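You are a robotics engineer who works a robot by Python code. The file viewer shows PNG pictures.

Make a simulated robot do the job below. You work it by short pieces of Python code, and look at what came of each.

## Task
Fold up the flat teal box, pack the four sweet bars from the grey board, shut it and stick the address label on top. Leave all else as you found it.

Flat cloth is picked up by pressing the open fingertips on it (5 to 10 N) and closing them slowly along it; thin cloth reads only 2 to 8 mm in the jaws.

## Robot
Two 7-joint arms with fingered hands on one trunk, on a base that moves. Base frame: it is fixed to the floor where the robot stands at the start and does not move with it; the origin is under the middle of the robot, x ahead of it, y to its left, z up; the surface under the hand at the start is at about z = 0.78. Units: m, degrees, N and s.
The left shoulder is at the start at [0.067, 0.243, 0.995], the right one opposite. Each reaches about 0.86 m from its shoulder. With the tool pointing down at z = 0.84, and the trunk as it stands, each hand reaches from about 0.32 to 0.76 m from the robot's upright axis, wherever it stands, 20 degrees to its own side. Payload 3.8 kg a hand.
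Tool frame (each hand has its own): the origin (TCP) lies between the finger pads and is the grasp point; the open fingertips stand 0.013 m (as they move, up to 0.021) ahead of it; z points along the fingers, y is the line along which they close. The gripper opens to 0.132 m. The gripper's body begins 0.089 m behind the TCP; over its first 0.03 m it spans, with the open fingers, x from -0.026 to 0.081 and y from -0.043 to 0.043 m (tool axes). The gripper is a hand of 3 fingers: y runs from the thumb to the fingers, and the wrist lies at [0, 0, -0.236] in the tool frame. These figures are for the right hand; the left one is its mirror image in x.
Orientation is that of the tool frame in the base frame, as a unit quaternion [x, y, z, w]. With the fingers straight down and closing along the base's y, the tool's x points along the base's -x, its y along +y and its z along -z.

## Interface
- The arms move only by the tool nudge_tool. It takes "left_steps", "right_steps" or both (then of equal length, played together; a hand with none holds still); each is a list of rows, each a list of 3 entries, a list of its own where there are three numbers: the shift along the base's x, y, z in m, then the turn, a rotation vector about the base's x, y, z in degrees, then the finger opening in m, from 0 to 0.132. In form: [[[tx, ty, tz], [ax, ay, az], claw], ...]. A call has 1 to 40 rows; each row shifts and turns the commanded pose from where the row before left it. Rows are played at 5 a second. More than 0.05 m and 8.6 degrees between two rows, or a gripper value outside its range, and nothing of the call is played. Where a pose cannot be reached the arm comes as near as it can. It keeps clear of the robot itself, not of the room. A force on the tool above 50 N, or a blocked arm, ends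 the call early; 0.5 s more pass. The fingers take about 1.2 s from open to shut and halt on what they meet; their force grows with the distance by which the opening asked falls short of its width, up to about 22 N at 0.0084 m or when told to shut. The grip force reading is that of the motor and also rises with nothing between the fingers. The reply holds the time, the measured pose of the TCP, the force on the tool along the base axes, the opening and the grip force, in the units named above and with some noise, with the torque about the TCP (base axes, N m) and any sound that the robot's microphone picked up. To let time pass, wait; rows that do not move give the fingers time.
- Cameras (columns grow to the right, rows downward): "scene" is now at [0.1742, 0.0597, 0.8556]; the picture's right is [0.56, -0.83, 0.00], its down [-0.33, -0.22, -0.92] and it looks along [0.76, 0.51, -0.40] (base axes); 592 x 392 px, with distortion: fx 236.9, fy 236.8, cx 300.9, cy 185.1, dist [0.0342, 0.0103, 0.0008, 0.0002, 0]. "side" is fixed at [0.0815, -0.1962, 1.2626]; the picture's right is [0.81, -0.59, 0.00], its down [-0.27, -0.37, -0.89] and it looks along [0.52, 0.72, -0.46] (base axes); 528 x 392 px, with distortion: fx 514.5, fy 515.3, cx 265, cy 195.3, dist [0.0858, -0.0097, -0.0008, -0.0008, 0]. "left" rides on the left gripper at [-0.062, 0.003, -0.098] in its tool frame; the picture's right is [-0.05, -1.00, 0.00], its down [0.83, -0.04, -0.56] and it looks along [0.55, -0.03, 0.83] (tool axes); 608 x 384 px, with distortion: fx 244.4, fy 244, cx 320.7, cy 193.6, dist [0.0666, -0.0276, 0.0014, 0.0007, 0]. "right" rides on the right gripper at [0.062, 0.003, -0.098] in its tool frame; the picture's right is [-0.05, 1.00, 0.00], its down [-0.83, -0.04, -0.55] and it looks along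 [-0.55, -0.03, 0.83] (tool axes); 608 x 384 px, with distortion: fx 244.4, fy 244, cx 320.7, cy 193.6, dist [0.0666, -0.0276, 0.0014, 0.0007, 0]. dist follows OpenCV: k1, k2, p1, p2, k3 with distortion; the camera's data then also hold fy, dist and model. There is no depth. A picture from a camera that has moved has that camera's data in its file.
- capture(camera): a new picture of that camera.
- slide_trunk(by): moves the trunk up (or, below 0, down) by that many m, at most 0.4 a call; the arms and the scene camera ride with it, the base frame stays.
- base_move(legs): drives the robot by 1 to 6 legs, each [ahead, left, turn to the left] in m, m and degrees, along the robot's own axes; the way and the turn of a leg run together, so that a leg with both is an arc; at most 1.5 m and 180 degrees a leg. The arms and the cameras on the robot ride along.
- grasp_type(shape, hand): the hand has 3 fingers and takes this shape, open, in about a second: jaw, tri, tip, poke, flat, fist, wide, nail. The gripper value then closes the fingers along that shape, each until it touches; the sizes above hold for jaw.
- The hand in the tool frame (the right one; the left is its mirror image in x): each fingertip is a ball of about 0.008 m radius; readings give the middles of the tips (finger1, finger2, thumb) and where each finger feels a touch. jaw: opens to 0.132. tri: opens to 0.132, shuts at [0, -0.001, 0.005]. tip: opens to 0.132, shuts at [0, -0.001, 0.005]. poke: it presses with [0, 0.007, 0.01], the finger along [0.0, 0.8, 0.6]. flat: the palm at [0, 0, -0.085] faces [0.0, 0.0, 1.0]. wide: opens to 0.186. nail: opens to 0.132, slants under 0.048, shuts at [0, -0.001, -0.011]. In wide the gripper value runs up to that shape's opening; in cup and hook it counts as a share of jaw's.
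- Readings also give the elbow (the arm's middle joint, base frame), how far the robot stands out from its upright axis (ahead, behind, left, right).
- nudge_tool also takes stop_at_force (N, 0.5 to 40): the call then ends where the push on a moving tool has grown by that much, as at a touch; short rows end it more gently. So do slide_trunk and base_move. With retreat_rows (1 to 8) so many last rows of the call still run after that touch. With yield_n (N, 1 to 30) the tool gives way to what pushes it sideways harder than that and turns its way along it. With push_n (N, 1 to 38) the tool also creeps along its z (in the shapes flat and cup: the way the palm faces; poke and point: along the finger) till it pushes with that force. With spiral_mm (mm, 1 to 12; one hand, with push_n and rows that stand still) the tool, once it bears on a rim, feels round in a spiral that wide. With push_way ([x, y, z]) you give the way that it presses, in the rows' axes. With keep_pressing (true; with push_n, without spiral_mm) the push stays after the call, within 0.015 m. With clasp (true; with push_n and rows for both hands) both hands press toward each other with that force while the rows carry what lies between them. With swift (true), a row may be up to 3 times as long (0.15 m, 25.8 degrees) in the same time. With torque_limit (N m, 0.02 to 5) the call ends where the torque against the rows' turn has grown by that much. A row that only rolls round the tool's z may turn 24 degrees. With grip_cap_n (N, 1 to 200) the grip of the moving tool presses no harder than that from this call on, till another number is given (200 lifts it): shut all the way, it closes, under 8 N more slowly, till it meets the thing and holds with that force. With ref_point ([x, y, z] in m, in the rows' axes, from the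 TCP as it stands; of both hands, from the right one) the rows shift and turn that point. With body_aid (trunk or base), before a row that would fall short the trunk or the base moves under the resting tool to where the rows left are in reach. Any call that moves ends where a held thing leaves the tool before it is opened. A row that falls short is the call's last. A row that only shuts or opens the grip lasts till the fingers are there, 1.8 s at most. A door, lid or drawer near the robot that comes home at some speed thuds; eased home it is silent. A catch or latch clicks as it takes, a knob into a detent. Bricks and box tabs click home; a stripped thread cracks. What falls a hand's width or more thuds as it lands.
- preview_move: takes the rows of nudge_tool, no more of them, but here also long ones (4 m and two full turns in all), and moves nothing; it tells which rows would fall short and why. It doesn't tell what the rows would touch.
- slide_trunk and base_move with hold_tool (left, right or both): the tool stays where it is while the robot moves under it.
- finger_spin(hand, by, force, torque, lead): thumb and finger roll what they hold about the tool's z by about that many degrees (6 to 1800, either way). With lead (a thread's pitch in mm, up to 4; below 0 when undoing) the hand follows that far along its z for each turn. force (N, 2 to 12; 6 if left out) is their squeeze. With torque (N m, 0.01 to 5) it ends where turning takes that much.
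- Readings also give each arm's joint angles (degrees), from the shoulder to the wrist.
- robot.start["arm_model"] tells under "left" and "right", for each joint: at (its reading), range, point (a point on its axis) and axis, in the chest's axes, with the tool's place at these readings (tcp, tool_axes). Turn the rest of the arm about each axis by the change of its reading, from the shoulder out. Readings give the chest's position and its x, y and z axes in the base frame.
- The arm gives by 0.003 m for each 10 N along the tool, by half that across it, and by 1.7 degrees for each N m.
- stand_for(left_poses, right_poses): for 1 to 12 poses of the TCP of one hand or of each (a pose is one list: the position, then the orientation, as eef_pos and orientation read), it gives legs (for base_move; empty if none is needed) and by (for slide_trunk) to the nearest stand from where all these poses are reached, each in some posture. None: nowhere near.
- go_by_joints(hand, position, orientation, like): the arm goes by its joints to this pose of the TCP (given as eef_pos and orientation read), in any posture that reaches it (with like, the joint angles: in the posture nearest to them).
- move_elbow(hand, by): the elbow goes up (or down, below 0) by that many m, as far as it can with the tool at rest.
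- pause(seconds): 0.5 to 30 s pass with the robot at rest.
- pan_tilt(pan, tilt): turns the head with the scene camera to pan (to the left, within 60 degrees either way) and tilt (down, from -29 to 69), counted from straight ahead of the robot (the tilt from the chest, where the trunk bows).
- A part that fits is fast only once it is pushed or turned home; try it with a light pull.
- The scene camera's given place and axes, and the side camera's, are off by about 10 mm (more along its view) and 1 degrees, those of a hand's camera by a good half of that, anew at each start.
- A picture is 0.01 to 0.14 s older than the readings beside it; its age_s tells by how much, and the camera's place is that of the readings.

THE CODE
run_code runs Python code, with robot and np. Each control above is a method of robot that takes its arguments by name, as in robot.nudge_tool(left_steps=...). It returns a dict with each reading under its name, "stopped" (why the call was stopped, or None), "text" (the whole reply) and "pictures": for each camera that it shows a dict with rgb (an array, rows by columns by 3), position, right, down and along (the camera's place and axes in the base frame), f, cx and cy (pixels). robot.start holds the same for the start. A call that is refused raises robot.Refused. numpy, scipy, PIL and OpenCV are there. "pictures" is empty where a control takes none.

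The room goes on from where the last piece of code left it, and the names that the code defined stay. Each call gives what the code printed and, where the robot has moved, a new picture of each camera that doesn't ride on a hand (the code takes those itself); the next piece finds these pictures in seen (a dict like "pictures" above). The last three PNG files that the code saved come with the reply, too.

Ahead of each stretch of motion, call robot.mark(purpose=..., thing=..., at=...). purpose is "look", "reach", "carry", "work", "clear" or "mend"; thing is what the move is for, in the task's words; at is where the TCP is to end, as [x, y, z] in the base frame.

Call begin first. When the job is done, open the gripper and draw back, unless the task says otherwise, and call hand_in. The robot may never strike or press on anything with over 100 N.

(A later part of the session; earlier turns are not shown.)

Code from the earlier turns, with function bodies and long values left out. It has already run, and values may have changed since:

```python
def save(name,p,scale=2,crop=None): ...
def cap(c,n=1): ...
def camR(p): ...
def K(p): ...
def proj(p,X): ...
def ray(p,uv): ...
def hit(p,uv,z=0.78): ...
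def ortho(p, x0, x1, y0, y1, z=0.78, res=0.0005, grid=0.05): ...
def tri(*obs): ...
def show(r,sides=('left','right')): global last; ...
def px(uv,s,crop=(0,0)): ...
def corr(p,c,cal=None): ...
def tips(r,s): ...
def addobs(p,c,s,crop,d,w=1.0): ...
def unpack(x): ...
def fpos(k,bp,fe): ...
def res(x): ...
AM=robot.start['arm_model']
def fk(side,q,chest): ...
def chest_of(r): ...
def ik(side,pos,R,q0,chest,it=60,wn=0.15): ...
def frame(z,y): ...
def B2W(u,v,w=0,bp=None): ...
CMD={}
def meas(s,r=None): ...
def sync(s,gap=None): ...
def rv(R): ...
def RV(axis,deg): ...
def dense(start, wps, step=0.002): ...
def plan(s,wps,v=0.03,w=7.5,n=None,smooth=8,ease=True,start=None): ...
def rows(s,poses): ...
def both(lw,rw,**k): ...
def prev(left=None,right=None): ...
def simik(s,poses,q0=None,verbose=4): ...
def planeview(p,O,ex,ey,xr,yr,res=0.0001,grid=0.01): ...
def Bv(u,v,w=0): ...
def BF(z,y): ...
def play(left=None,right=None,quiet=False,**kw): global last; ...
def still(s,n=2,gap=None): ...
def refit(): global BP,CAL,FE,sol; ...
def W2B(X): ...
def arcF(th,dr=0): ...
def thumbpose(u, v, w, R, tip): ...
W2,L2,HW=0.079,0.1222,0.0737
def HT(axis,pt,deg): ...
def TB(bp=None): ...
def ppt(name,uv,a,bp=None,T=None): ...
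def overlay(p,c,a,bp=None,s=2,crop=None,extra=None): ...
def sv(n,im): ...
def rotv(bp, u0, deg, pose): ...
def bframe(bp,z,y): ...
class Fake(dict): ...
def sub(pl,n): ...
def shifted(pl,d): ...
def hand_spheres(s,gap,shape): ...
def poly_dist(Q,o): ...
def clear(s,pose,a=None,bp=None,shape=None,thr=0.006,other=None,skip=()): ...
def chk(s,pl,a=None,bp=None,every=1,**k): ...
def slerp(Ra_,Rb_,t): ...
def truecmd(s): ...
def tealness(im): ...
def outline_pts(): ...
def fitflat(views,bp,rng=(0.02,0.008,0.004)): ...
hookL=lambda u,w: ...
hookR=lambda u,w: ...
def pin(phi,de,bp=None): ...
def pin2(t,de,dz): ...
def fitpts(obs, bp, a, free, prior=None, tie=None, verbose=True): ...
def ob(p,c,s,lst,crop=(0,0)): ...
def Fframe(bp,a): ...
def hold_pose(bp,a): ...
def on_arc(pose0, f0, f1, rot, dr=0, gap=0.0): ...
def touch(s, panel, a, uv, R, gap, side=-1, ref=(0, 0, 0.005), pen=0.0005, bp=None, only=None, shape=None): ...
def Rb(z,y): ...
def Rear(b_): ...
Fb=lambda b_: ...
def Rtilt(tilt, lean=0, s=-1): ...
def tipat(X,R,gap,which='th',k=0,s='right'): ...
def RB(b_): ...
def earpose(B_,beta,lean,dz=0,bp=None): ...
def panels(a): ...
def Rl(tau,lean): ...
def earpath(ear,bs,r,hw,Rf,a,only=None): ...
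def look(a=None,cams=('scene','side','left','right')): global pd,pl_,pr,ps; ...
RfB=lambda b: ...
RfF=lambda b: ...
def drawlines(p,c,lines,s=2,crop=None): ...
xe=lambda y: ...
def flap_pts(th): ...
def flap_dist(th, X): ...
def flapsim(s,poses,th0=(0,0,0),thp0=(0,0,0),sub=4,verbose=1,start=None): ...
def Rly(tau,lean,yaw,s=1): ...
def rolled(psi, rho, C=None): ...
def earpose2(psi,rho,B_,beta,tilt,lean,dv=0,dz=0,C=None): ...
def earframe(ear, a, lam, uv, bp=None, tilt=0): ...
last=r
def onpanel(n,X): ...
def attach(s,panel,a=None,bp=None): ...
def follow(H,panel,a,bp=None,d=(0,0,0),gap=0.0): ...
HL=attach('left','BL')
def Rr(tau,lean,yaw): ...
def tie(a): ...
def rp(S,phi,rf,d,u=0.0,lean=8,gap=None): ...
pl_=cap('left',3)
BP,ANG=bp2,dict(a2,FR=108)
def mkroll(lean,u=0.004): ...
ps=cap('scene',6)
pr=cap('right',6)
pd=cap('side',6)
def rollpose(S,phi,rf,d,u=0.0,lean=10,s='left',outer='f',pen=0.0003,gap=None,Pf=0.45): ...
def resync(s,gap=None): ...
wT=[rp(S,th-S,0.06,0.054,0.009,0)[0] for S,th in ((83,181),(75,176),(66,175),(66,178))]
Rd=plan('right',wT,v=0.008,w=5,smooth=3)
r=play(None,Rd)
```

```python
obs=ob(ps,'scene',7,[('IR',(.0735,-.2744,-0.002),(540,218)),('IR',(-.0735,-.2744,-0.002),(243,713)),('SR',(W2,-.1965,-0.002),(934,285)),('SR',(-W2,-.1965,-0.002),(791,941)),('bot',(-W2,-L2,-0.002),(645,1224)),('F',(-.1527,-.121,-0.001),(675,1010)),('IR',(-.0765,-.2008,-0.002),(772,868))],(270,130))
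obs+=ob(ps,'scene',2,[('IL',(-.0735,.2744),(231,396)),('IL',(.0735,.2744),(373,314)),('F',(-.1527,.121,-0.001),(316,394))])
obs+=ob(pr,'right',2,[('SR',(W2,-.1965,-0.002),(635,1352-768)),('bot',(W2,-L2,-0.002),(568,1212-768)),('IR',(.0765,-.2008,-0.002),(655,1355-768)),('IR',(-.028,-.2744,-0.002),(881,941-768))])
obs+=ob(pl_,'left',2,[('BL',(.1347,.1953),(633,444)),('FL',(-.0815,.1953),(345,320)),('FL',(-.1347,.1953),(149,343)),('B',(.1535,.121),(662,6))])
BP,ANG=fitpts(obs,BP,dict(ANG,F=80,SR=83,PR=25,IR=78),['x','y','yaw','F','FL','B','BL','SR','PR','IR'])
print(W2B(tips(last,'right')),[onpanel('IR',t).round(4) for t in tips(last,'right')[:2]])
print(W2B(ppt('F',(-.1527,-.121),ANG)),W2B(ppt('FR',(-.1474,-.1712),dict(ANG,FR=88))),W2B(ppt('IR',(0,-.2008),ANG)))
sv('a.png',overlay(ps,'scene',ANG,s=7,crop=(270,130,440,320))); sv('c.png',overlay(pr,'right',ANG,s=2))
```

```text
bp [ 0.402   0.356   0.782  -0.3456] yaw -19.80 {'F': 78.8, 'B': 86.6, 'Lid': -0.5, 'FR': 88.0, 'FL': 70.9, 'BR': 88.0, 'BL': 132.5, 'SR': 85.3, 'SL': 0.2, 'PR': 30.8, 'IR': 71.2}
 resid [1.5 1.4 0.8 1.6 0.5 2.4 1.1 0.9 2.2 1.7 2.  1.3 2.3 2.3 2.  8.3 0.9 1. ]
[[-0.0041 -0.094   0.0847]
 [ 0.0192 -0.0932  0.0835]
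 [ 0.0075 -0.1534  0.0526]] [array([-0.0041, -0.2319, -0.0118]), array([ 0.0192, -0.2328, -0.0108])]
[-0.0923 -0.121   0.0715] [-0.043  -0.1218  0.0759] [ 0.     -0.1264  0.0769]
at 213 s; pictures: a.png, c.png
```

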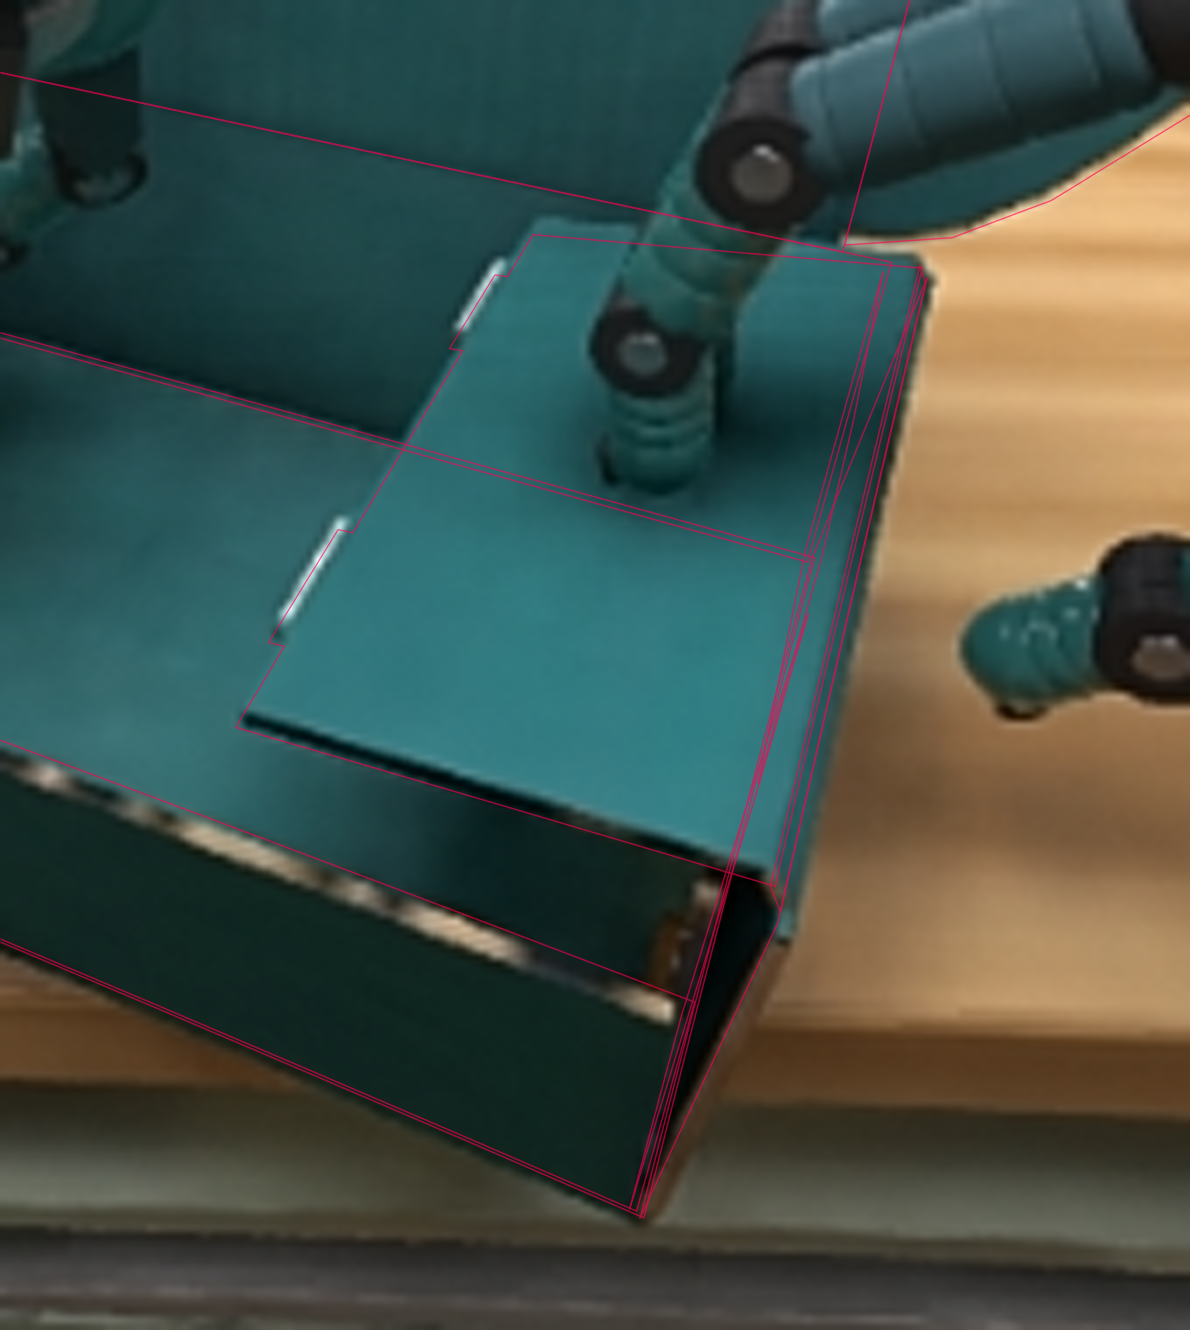

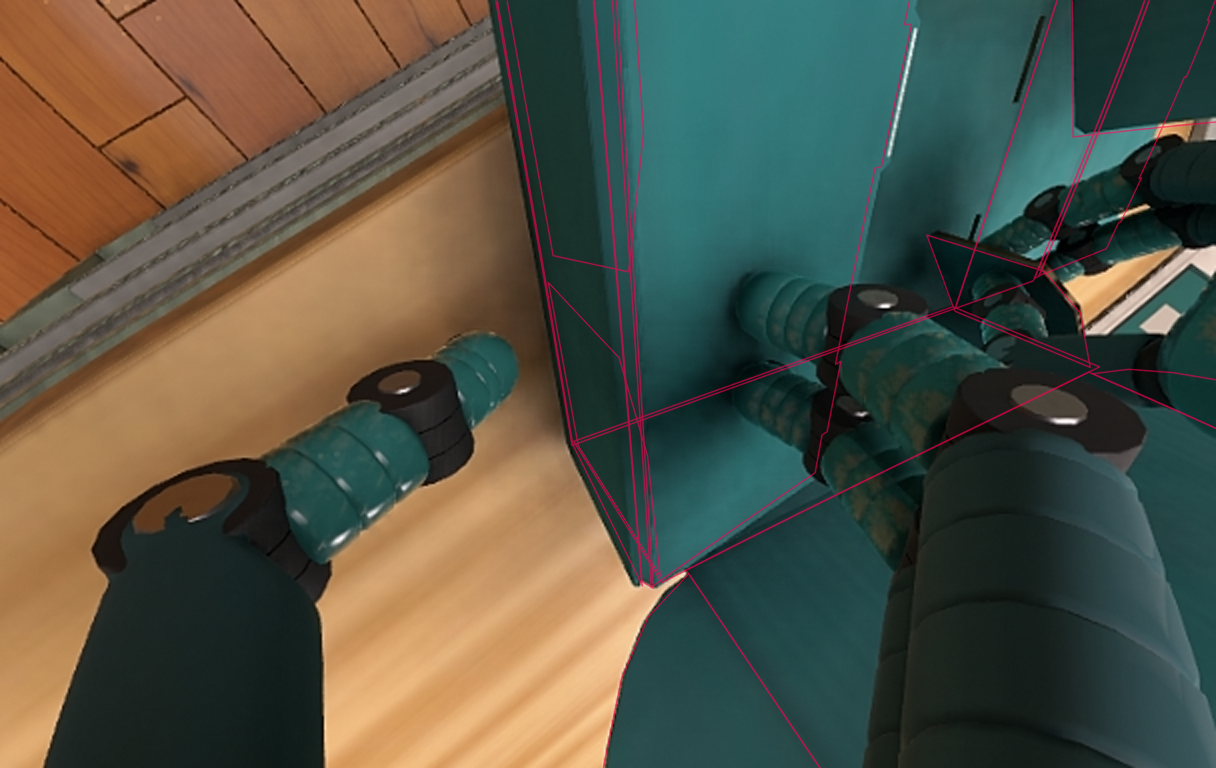

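```python
def tf(T,Fc,lean,gap=None):
    # pose from thumb centre and the fingers' middle (box coordinates); lean>0: wrist towards the robot
    T=np.array(T,float);Fc=np.array(Fc,float); y=Fc-T; g=np.linalg.norm(y)-0.0165 if gap is None else gap
    R=Rb((0,0,-1),(0,1,0)); R=frame(np.array([0,0,-1.0])-Bv(*y)*(Bv(*y)[2]*-1)/(y@y),Bv(*y))
    R=RV(R[:,1],-lean*np.sign(R[:,1]@Bv(0,1,0)))@R
    return (B2W(*((T+Fc)/2))-R@np.array([0,0,0.0045]),R,max(g,0))
wa=[tf((-0.055,-0.147,0.055),(-0.042,-0.086,0.084),-8),tf((-0.099,-0.140,0.057),(-0.069,-0.081,0.086),-16),tf((-0.101,-0.116,0.058),(-0.072,-0.066,0.085),-16)]
wb=[tf((-0.094,-0.116,0.057),(-0.065,-0.067,0.079),-16),tf((-0.0895,-0.116,0.055),(-0.060,-0.068,0.068),-16)]
for w_ in wa+wb: print(W2B(w_[0]).round(3),round(w_[2],3),(Rb((0,0,1),(0,1,0)).T@w_[1])[:,2].round(2),clear('right',w_,dict(ANG,SR=88),thr=0.004,other=CMD['left']))
Ra=plan('right',wa,v=0.014,w=6,smooth=4); Rb_=plan('right',wb,v=0.006,smooth=2,start=Ra[-1]); print(len(Ra),len(Rb_))
chk('right',Ra,dict(ANG,SR=88),thr=0.003,skip=('IR',))
r=prev(None,Ra+Rb_); q=simik('right',Ra+Rb_,verbose=3)
```

```text
[-0.048 -0.118  0.074] 0.052 [-0.05  0.44 -0.9 ] ['IR:f2tip0 1']
[-0.084 -0.113  0.075] 0.056 [-0.07  0.47 -0.88] ['IR:f2tip0 2']
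[-0.086 -0.093  0.075] 0.047 [-0.03  0.49 -0.87] ['F:thtip -1', 'FR:thtip -1', 'IR:f2tip0 4']
[-0.079 -0.093  0.072] 0.045 [-0.06  0.44 -0.9 ] ['F:thtip -8', 'FR:thtip -8', 'IR:f2tip0 -3']
[-0.074 -0.093  0.066] 0.041 [-0.12  0.33 -0.94] ['F:thtip0 -10', 'FR:thtip -10', 'SR:thmid0 -1', 'PR:thmid0 1', 'IR:f2tip -9']
10 4
  r 8 ['F:thtip0 -0', 'FR:thtip0 -0']
  r 9 ['F:thtip -1', 'FR:thtip -1']
PREVIEW: right hand would fall short: row 7, 8, 12, 13 (row 7: joint 6, 7 at its end (1 is at the shoulder); short by 0.013 m and 5.0 degrees; another posture of the arm reaches the last pose; with body_aid the robot looks for a place from which the rows are in reach)
right fingertips at the last pose, as now bent (base frame): [[0.319, 0.325, 0.854], [0.335, 0.308, 0.848], [0.275, 0.275, 0.837]]
r 0 [0.361 0.236 0.852] [  37.   34.  -25.  120. -124.   93.  168.] 0.0 0.0 elb [ 0.15 -0.07  0.93] wr [0.32 0.13 1.06]
r 3 [0.329 0.254 0.855] [  33.   22.  -20.  124. -131.  106.  172.] 0.0 0.3 elb [ 0.13 -0.02  0.89] wr [0.3  0.15 1.07]
r 5 [0.307 0.266 0.856] [  28.   10.  -15.  127. -140.  115.  172.] 0.002 0.6 elb [0.1  0.04 0.87] wr [0.28 0.16 1.07]
r 6 [0.296 0.273 0.857] [  26.    6.  -14.  129. -144.  115.  172.] 0.013 3.9 elb [0.08 0.06 0.86] wr [0.27 0.17 1.07]
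r 7 [0.286 0.28  0.857] [  24.    1.  -13.  130. -148.  115.  172.] 0.023 6.5 elb [0.07 0.09 0.85] wr [0.26 0.17 1.07]
r 8 [0.288 0.291 0.857] [  23.   -3.  -14.  130. -153.  115.  172.] 0.02 5.4 elb [0.06 0.1  0.85] wr [0.26 0.18 1.06]
r 9 [0.289 0.298 0.857] [  22.   -4.  -14.  130. -155.  115.  172.] 0.018 4.7 elb [0.06 0.11 0.85] wr [0.26 0.19 1.06]
r 10 [0.292 0.297 0.856] [  23.   -4.  -14.  129. -156.  115.  172.] 0.023 6.0 elb [0.06 0.12 0.85] wr [0.26 0.19 1.07]
r 11 [0.296 0.295 0.854] [  25.   -5.  -13.  127. -156.  115.  172.] 0.033 8.5 elb [0.07 0.12 0.86] wr [0.27 0.19 1.07]
r 12 [0.299 0.294 0.85 ] [  29.   -6.  -13.  123. -158.  115.  172.] 0.05 13.1 elb [0.09 0.13 0.86] wr [0.29 0.2  1.07]
r 13 [0.301 0.293 0.848] [  30.   -7.  -12.  121. -159.  115.  172.] 0.06 15.5 elb [0.1  0.13 0.87] wr [0.3  0.21 1.08]
at 213 s; pictures: scene, side
```

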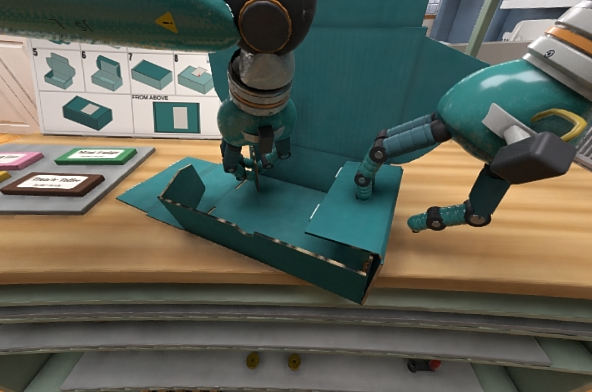

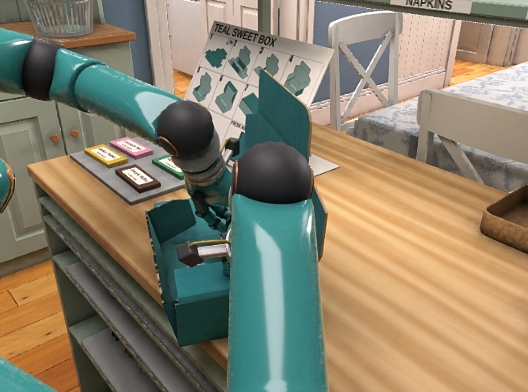

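```python
import inspect, types
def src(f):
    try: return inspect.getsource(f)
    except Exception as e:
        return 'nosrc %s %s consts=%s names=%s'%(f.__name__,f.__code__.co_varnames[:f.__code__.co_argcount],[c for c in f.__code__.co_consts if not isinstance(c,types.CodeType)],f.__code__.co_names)
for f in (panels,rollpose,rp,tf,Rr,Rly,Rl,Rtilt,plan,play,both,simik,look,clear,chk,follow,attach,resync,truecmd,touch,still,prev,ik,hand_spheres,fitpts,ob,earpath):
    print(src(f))
look(ANG)
```

```text
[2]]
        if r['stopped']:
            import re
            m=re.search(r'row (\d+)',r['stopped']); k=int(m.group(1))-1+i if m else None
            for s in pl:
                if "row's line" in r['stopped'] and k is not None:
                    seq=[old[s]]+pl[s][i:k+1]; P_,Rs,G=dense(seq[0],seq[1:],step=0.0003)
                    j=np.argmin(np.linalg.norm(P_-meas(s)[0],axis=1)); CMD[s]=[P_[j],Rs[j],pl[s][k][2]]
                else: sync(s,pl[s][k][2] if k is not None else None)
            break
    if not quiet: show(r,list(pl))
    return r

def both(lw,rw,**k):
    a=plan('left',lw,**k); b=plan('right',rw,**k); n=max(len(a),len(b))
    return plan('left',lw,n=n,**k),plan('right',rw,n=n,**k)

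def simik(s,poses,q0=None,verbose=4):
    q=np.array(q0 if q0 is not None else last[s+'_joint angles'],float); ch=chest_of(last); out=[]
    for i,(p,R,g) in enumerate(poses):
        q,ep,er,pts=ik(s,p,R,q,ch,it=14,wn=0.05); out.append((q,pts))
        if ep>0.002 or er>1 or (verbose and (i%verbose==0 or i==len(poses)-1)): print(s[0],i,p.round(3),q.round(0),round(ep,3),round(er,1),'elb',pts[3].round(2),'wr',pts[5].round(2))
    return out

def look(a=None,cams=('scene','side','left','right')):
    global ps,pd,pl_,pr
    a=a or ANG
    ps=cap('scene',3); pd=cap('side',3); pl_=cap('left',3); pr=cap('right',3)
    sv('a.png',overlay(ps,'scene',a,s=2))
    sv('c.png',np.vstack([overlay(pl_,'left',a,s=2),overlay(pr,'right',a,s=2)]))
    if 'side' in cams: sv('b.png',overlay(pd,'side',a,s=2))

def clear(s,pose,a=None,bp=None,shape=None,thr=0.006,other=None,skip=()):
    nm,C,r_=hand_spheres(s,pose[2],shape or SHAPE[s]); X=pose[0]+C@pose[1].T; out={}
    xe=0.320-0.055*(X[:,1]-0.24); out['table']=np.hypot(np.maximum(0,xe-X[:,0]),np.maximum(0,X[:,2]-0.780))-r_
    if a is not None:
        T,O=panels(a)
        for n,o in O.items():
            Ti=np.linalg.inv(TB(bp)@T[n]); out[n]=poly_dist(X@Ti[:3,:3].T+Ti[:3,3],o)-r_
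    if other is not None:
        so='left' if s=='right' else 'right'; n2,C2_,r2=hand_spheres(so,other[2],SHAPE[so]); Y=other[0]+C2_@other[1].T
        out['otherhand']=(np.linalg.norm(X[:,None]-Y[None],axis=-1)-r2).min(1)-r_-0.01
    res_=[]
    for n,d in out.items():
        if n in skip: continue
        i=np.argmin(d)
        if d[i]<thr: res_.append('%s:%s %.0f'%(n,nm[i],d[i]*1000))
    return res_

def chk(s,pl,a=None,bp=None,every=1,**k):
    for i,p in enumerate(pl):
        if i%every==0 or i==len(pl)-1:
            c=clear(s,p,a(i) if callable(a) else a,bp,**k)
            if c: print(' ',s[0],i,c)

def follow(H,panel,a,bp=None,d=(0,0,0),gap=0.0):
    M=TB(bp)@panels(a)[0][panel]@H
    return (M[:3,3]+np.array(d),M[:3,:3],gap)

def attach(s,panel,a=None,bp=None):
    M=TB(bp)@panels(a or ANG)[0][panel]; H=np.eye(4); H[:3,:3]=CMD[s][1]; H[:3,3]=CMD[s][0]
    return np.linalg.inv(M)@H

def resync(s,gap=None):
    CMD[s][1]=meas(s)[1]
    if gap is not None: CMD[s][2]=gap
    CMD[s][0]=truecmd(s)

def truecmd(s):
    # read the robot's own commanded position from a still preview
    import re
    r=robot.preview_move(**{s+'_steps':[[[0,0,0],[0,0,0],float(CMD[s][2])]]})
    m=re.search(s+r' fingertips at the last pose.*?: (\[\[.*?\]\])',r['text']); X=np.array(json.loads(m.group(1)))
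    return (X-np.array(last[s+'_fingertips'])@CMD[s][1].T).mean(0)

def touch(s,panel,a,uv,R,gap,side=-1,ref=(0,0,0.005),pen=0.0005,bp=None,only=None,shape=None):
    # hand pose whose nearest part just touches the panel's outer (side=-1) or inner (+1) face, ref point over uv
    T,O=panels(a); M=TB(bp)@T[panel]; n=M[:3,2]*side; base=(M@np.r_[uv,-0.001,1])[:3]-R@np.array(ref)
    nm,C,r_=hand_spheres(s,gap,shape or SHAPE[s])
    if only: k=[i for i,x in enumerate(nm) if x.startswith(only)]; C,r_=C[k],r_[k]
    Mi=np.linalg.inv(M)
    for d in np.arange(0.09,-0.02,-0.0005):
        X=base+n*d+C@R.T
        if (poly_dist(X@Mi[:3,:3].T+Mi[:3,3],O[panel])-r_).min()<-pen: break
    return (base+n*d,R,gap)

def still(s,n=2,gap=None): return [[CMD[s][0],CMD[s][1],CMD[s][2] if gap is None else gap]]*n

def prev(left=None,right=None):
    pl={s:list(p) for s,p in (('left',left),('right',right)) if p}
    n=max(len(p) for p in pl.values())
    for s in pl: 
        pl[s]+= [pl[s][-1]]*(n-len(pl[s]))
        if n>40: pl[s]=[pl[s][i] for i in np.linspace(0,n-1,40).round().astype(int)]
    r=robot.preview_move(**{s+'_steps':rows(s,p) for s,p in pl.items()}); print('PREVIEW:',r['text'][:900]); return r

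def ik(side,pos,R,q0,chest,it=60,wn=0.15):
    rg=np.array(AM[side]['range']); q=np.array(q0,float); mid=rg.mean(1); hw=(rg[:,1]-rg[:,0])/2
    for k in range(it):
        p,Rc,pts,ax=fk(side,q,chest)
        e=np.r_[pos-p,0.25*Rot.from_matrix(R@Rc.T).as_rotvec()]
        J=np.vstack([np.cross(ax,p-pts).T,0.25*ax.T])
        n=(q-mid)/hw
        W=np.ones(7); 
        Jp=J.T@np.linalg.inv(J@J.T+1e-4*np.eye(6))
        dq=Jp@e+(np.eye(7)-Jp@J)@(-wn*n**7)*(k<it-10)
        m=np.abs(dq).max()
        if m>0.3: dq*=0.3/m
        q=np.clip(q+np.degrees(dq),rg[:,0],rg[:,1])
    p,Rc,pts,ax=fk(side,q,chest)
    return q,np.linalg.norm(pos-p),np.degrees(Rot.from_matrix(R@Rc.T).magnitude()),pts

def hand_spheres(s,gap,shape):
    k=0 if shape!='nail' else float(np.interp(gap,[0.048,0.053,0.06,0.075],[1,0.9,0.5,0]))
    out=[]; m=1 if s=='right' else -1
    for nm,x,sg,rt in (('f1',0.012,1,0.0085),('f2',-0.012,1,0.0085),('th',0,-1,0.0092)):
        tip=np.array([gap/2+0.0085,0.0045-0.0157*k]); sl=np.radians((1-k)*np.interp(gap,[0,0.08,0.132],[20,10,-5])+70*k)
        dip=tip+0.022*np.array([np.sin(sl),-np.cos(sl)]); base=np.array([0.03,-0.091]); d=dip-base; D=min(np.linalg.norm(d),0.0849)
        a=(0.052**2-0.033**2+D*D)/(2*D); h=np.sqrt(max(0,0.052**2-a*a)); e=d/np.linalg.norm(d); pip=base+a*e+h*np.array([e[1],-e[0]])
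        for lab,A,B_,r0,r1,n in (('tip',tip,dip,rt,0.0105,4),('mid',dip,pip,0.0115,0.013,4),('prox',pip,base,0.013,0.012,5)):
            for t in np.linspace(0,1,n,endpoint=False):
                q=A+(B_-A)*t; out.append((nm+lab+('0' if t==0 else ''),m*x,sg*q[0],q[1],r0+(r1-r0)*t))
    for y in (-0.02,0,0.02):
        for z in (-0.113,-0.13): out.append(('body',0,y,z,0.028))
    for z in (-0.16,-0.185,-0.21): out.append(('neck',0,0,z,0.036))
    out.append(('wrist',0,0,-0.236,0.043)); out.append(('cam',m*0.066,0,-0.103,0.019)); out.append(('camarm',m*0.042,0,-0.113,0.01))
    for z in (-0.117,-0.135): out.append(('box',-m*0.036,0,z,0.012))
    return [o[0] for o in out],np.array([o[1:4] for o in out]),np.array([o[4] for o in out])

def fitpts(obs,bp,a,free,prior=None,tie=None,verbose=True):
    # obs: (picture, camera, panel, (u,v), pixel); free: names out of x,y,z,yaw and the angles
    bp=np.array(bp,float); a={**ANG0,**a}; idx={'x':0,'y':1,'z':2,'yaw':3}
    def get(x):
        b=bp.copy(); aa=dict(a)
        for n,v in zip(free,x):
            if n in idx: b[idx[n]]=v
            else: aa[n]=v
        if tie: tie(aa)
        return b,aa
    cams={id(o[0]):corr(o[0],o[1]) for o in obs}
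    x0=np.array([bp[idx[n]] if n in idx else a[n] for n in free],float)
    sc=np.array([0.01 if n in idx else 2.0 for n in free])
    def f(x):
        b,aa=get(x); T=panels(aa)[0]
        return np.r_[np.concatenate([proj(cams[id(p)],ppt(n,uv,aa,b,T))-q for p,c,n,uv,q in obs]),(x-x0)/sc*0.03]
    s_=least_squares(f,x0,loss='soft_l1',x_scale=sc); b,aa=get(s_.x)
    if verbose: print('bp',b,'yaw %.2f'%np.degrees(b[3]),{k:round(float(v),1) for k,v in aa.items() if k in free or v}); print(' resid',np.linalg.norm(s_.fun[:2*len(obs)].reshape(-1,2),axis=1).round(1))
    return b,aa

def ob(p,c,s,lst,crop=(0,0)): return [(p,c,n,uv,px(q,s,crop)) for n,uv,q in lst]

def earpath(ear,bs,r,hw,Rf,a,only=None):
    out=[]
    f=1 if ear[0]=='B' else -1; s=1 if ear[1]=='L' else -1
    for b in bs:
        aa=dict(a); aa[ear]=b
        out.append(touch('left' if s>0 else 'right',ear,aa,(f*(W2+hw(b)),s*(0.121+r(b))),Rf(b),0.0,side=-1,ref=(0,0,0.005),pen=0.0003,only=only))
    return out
at 213 s; pictures: a.png, c.png, b.png
```

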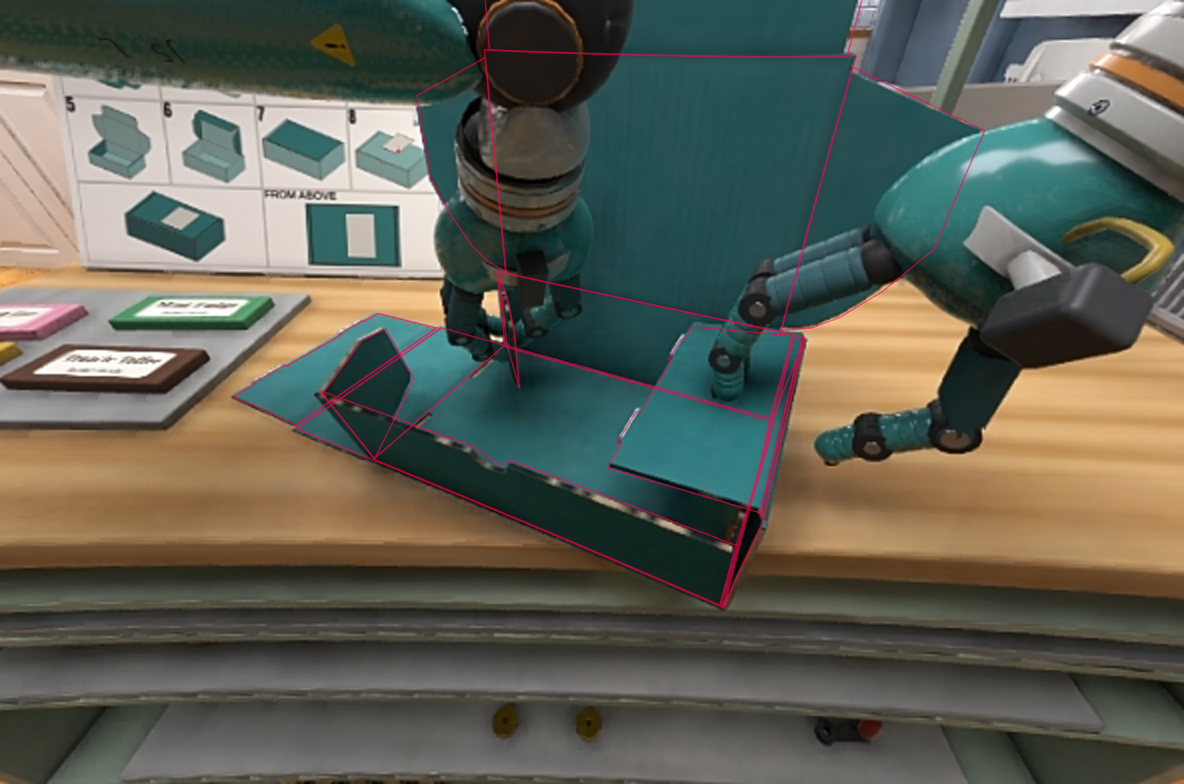

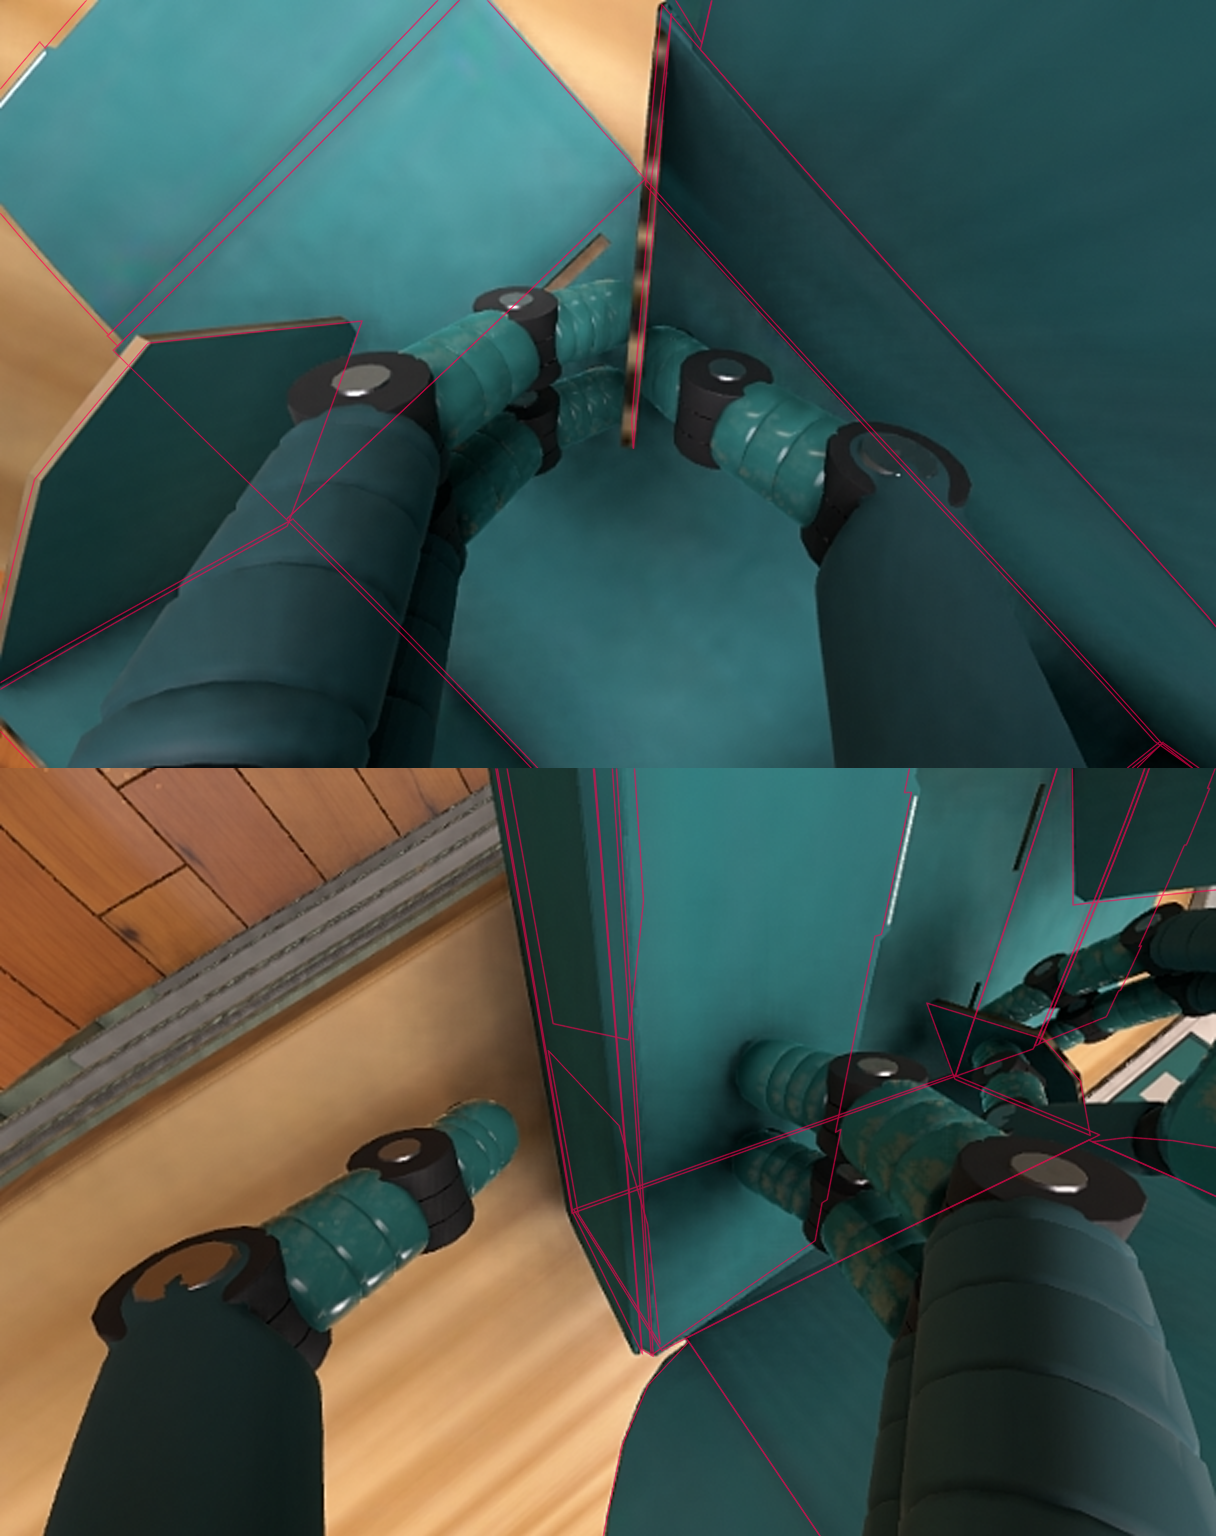

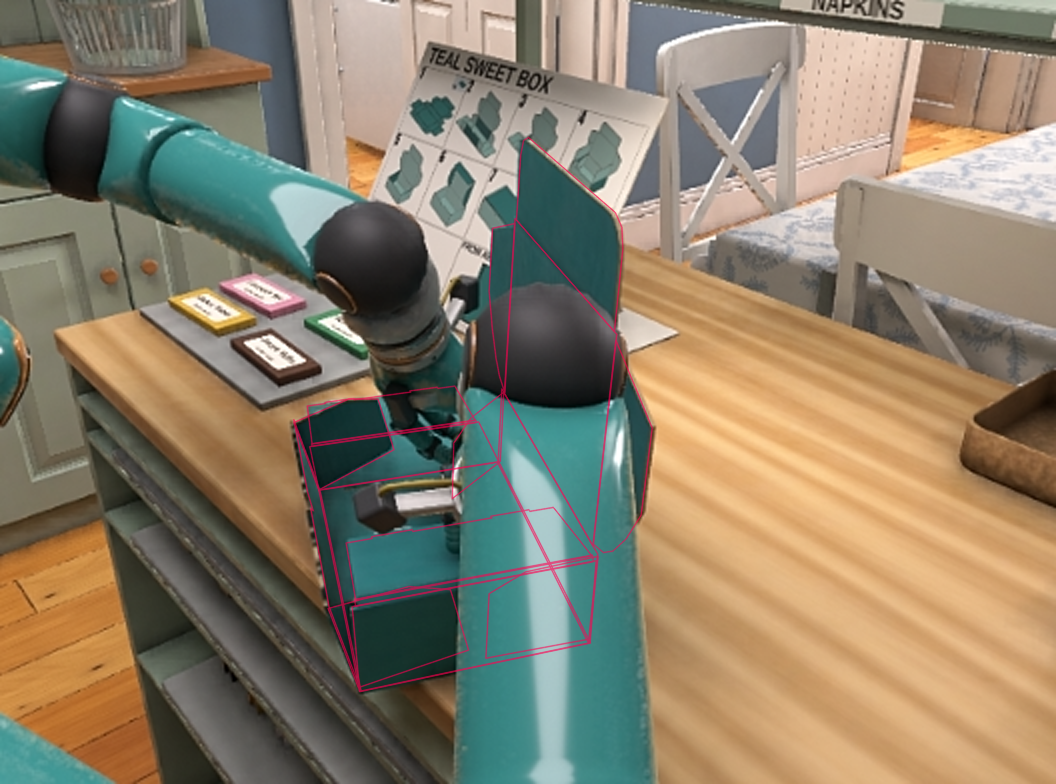

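```python
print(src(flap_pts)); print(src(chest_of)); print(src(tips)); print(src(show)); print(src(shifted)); print(AM['right']['range'])
def tipsB(s,r=None):
    r=r or last; p,R=meas(s,r)[:2]
    return np.array([W2B(p+R@np.array(t)) for t in r[s+'_fingertips']])
print(tipsB('right'))
def ball(which,g):
    y=g/2+0.0083
    return {'f1':np.array([0.0117,y,0.0047]),'f2':np.array([-0.0117,y,0.0047]),'th':np.array([0,-y,0.0042]),'fm':np.array([0,y,0.0047])}[which]
def at(which,Xb,R,g): return (B2W(*Xb)-R@ball(which,g),R,g)
def ballsB(pose): return np.array([W2B(pose[0]+pose[1]@ball(k,pose[2])) for k in ('f1','f2','th')])
print(ballsB(CMD['right']))
def straddle(F,S,wf,yaw,thv,thw,out=0.0):
    uA=-0.079-wf/np.tan(np.radians(F))-0.001-0.0076; vB=-0.1222-wf/np.tan(np.radians(S))-0.001-0.0076
    a=np.radians(yaw-90); du,dv=0.0234*np.sin(a),0.0234*np.cos(a)
    M=np.array([uA+du/2,vB+dv/2,wf]); e=np.array([np.cos(a),np.sin(a),0])
    T=M+e*(thv-M[1])/e[1]; T[2]=thw; M=M-e*out
    y=Bv(*(M-T)); x=Bv(du,-dv,0); x/=np.linalg.norm(x); g=np.linalg.norm(y)-0.0166; y/=np.linalg.norm(y)
    R=np.array([x,y,np.cross(x,y)]).T
    return at('fm',M,R,max(g,0))
def thumb_on(S,phi,d,Pf=0.45,r=0.0086):
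    p=flap_pts((S,phi*Pf,phi*(1-Pf))); a2=np.radians(S+phi)
    q=p[2]+d*np.array([np.cos(a2),np.sin(a2)])+r*np.array([np.sin(a2),-np.cos(a2)])
    return -q[0],q[1]
st=[straddle(79,85,0.047,140,-0.086,0.082,out=0.004),straddle(88,89.5,0.047,137,*thumb_on(89.5,92,0.035)),straddle(88,89.5,0.042,137,*thumb_on(89.5,125,0.035)),straddle(88,89.5,0.032,140,*thumb_on(89.5,150,0.04)),straddle(88,89.5,0.022,146,*thumb_on(89.5,178,0.046))]
for p in st: print(ballsB(p).round(4).tolist(),round(p[2],4),'tau',np.degrees(np.arccos(-p[1][2,2])).round(0))
Ry=lambda yaw,sl=7: RV(Bv(1,0,0),-sl)@RV((0,0,1),yaw)@Rb((0,0,-1),(0,1,0))
print(Ry(0)[:,2],Bv(0,1,0))
wps=[rp(86,97,0.058,0.028,u=-0.045,lean=0)[0],at('f1',(-0.057,-0.097,0.083),Ry(20,3),0.02),at('f1',(-0.057,-0.097,0.083),Ry(95),0.002),at('th',(-0.043,-0.086,0.082),Ry(135,12),0.05)]+st
pl=plan('right',wps,v=0.02)
print(len(pl))
for dx in (0,0.07,0.13):
    print('dx',dx); _=simik('right',[(p+np.array([dx,0,0]),R,g) for p,R,g in [CMD['right']]*3+pl],verbose=5)
```

```text
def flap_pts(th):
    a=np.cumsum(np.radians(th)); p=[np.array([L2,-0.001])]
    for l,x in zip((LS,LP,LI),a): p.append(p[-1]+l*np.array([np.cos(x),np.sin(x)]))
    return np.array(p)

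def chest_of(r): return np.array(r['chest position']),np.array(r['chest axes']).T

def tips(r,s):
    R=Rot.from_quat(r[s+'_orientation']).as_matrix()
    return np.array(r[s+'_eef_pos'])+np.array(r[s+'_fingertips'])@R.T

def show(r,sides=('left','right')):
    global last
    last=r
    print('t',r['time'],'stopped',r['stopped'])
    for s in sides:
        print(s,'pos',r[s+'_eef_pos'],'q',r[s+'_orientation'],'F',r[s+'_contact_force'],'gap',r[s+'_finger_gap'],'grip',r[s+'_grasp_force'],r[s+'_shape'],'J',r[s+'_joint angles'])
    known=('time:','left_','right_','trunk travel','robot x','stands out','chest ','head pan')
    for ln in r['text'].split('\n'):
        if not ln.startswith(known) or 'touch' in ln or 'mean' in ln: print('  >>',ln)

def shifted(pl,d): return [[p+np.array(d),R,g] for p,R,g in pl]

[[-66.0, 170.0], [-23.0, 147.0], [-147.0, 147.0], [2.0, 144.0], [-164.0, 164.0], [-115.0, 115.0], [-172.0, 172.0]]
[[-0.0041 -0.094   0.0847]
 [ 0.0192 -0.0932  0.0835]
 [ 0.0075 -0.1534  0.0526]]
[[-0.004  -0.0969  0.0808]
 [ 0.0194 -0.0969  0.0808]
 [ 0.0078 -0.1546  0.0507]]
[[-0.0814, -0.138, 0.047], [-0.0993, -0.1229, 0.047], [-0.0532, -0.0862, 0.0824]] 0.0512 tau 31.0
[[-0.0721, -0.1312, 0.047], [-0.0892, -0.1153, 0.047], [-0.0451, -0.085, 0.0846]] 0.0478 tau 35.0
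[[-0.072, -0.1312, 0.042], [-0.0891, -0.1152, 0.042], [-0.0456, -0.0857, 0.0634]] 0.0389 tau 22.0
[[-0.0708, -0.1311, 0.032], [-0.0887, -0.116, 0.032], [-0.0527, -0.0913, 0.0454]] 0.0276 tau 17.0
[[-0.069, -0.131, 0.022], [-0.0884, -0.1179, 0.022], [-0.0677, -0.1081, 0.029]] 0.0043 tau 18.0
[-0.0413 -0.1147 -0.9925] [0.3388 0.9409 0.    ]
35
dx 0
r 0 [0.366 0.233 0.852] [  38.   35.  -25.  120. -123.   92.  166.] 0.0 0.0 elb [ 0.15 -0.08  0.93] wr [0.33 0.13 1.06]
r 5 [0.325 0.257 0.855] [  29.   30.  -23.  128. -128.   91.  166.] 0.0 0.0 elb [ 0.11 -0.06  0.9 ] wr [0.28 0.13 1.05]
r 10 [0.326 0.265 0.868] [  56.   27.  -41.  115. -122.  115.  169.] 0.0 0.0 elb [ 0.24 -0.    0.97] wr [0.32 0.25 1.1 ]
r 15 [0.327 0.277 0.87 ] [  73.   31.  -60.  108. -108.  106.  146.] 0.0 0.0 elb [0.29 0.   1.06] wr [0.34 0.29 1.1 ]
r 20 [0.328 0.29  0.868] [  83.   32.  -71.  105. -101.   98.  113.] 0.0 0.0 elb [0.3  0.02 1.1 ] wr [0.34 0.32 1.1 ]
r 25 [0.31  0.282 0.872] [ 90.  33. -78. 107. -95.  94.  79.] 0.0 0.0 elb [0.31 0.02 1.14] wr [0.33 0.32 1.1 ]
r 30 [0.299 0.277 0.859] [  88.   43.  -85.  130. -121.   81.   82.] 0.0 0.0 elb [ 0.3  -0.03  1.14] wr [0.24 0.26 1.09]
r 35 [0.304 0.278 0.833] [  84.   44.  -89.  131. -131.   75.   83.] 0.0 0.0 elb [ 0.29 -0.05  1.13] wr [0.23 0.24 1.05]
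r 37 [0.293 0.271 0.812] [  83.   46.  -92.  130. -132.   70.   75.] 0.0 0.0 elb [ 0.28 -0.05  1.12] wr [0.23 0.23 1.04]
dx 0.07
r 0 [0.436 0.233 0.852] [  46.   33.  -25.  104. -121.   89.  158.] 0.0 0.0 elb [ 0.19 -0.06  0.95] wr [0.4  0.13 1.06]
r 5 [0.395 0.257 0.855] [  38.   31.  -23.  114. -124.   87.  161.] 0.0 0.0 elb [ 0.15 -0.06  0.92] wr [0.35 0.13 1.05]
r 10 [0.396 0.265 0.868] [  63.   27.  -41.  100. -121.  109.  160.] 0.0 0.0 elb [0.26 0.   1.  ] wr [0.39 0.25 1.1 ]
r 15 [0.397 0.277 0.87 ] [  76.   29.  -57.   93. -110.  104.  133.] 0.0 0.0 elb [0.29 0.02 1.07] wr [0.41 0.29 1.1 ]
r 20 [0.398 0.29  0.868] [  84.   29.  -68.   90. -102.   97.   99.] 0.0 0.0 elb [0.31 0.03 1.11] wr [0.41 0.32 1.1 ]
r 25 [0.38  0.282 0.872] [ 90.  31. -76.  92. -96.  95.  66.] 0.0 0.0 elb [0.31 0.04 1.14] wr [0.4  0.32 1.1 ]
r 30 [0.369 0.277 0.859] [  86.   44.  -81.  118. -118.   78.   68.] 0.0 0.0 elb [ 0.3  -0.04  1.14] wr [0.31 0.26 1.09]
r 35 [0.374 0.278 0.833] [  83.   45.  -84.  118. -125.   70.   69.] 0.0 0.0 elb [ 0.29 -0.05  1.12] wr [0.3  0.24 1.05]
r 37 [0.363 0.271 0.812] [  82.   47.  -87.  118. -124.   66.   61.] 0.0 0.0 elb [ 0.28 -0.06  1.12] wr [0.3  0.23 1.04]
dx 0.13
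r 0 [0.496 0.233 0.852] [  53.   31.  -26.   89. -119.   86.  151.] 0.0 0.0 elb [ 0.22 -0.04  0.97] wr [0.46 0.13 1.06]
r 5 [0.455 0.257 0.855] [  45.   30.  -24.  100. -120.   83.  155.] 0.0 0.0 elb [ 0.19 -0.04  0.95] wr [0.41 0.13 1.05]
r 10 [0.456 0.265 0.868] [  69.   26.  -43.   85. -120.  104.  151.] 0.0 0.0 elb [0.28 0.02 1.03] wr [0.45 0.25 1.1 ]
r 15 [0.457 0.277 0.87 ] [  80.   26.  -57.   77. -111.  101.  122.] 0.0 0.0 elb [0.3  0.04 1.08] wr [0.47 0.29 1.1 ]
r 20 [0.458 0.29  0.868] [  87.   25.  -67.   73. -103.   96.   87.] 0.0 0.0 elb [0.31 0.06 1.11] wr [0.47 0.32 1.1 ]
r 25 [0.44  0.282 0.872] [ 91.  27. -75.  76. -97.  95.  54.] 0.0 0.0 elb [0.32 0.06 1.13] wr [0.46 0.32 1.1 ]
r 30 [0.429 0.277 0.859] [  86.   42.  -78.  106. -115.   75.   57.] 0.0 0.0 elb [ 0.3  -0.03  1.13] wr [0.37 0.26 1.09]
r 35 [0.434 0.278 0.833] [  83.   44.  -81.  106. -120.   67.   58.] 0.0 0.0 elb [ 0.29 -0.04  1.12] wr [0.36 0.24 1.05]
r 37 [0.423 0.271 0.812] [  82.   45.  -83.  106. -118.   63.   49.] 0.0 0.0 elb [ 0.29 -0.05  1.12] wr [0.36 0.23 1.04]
at 213 s; pictures: none, as the robot has not moved
```

```python
aL=dict(ANG); aL.update(B=87.3,BL=100)
lw=[follow(HL,'BL',{**ANG,'B':b,'BL':e}) for b,e in zip(np.linspace(86.8,87.5,6),np.linspace(127,98,6))]
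print(follow(HL,'BL',ANG)[0],CMD['left'][0])
lp=plan('left',lw,v=0.02,w=5)
chk('left',lp[-1:],{**ANG,'B':87.5,'BL':98},thr=0.012)
pa0=tf((0.006,-0.1349,0.058),(0.006,-0.096,0.0865),0)
pa1=tf((-0.052,-0.1349,0.058),(-0.052,-0.096,0.0865),0)
pa2=tf((-0.052,-0.1349,0.058),(-0.052,-0.097,0.0818),0)
print([ballsB(p).round(4).tolist() for p in (pa0,pa1,pa2)],pa0[2],pa2[2])
def Ryt(yaw,tau): return RV((0,0,1),yaw)@Rtilt(tau,0)
f1p=np.array([-0.0637,-0.097,0.0826])
wb1=[at('f1',f1p-[0,0,0.0005],Ryt(12,20),0.040),at('f1',f1p,Ryt(26,7),0.045),at('f1',f1p,Ryt(40,-5),0.042),at('f1',f1p,Ryt(60,-6),0.026),at('f1',f1p,Ry(92,5),0.007)]
for p in wb1: print(ballsB(p).round(4).tolist())
thp=ballsB(wb1[-1])[2]; print(thp)
pl=plan('right',[pa0,pa1,pa2]+wb1+[at('th',(-0.041,-0.086,0.0815),Ry(115,10),0.015),at('th',(-0.041,-0.086,0.0815),Ry(135,9),0.056)]+st,v=0.02,w=8)
print(len(pl))
prev(left=lp,right=pl[:36])
chk('right',pl,{**ANG,'B':87.5,'BL':98},other=lp[-1],thr=0.004,every=2)
```

```text
[0.4672 0.4201 0.828 ] [0.4676 0.4192 0.8245]
  l 0 ['FL:f2prox0 -1', 'BL:thtip0 -2']
[[[-0.0057, -0.0958, 0.0864], [0.0177, -0.0958, 0.0864], [0.006, -0.1351, 0.0582]], [[-0.0637, -0.0958, 0.0864], [-0.0403, -0.0958, 0.0864], [-0.052, -0.1351, 0.0582]], [[-0.0637, -0.0969, 0.0817], [-0.0403, -0.0969, 0.0817], [-0.052, -0.1351, 0.0582]]] 0.03172302354684947 0.02825321217521709
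[[-0.0637, -0.097, 0.0821], [-0.0408, -0.0921, 0.0821], [-0.0412, -0.1468, 0.0632]]
[[-0.0637, -0.097, 0.0826], [-0.0427, -0.0867, 0.0826], [-0.0264, -0.1469, 0.0756]]
[[-0.0637, -0.097, 0.0826], [-0.0458, -0.082, 0.0826], [-0.0172, -0.1342, 0.0882]]
[[-0.0637, -0.097, 0.0826], [-0.052, -0.0767, 0.0826], [-0.0212, -0.108, 0.0876]]
[[-0.0637, -0.097, 0.0826], [-0.0645, -0.0737, 0.0806], [-0.0405, -0.0845, 0.082]]
[-0.0405 -0.0845  0.082 ]
34
PREVIEW: every row is in reach
left fingertips at the last pose, as now bent (base frame): [[0.479, 0.458, 0.83], [0.459, 0.463, 0.819], [0.465, 0.448, 0.826]]
right fingertips at the last pose, as now bent (base frame): [[0.274, 0.242, 0.796], [0.26, 0.261, 0.796], [0.319, 0.29, 0.818]]
  r 0 ['IR:f1tip0 0']
  r 2 ['FR:thtip0 2', 'SR:thtip0 -3', 'IR:f1tip0 3']
  r 4 ['FR:thtip0 3', 'SR:thtip0 -2', 'IR:f1tip0 -1']
  r 6 ['IR:f1tip0 -1']
  r 8 ['IR:f1tip0 -1']
  r 10 ['PR:thtip0 4', 'IR:f1tip0 -1']
  r 12 ['PR:thtip0 0', 'IR:f1tip0 -1']
  r 14 ['IR:f1tip0 -1']
  r 16 ['IR:f1tip0 -1']
  r 18 ['IR:thtip0 -1']
  r 20 ['IR:thtip0 -2']
  r 22 ['PR:f1tip0 1', 'IR:thtip0 -2']
  r 24 ['IR:thtip0 -1']
  r 26 ['F:f2tip0 1', 'FR:f2tip0 1', 'IR:thtip0 -1']
  r 28 ['F:f2tip0 1', 'FR:f2tip0 1', 'SR:f1tip0 3', 'IR:thtip0 -1']
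  r 30 ['F:f2tip0 -8', 'FR:f2tip -6', 'SR:f1tip0 -4', 'IR:thtip0 -9']
  r 32 ['F:f2tip0 -5', 'FR:f2tip -5', 'SR:f1tip0 -3', 'IR:thmid -13']
  r 33 ['F:f2tip0 -4', 'FR:f2tip -4', 'SR:f1tip0 -3', 'IR:thmid -12']
at 213 s; pictures: scene, side
```

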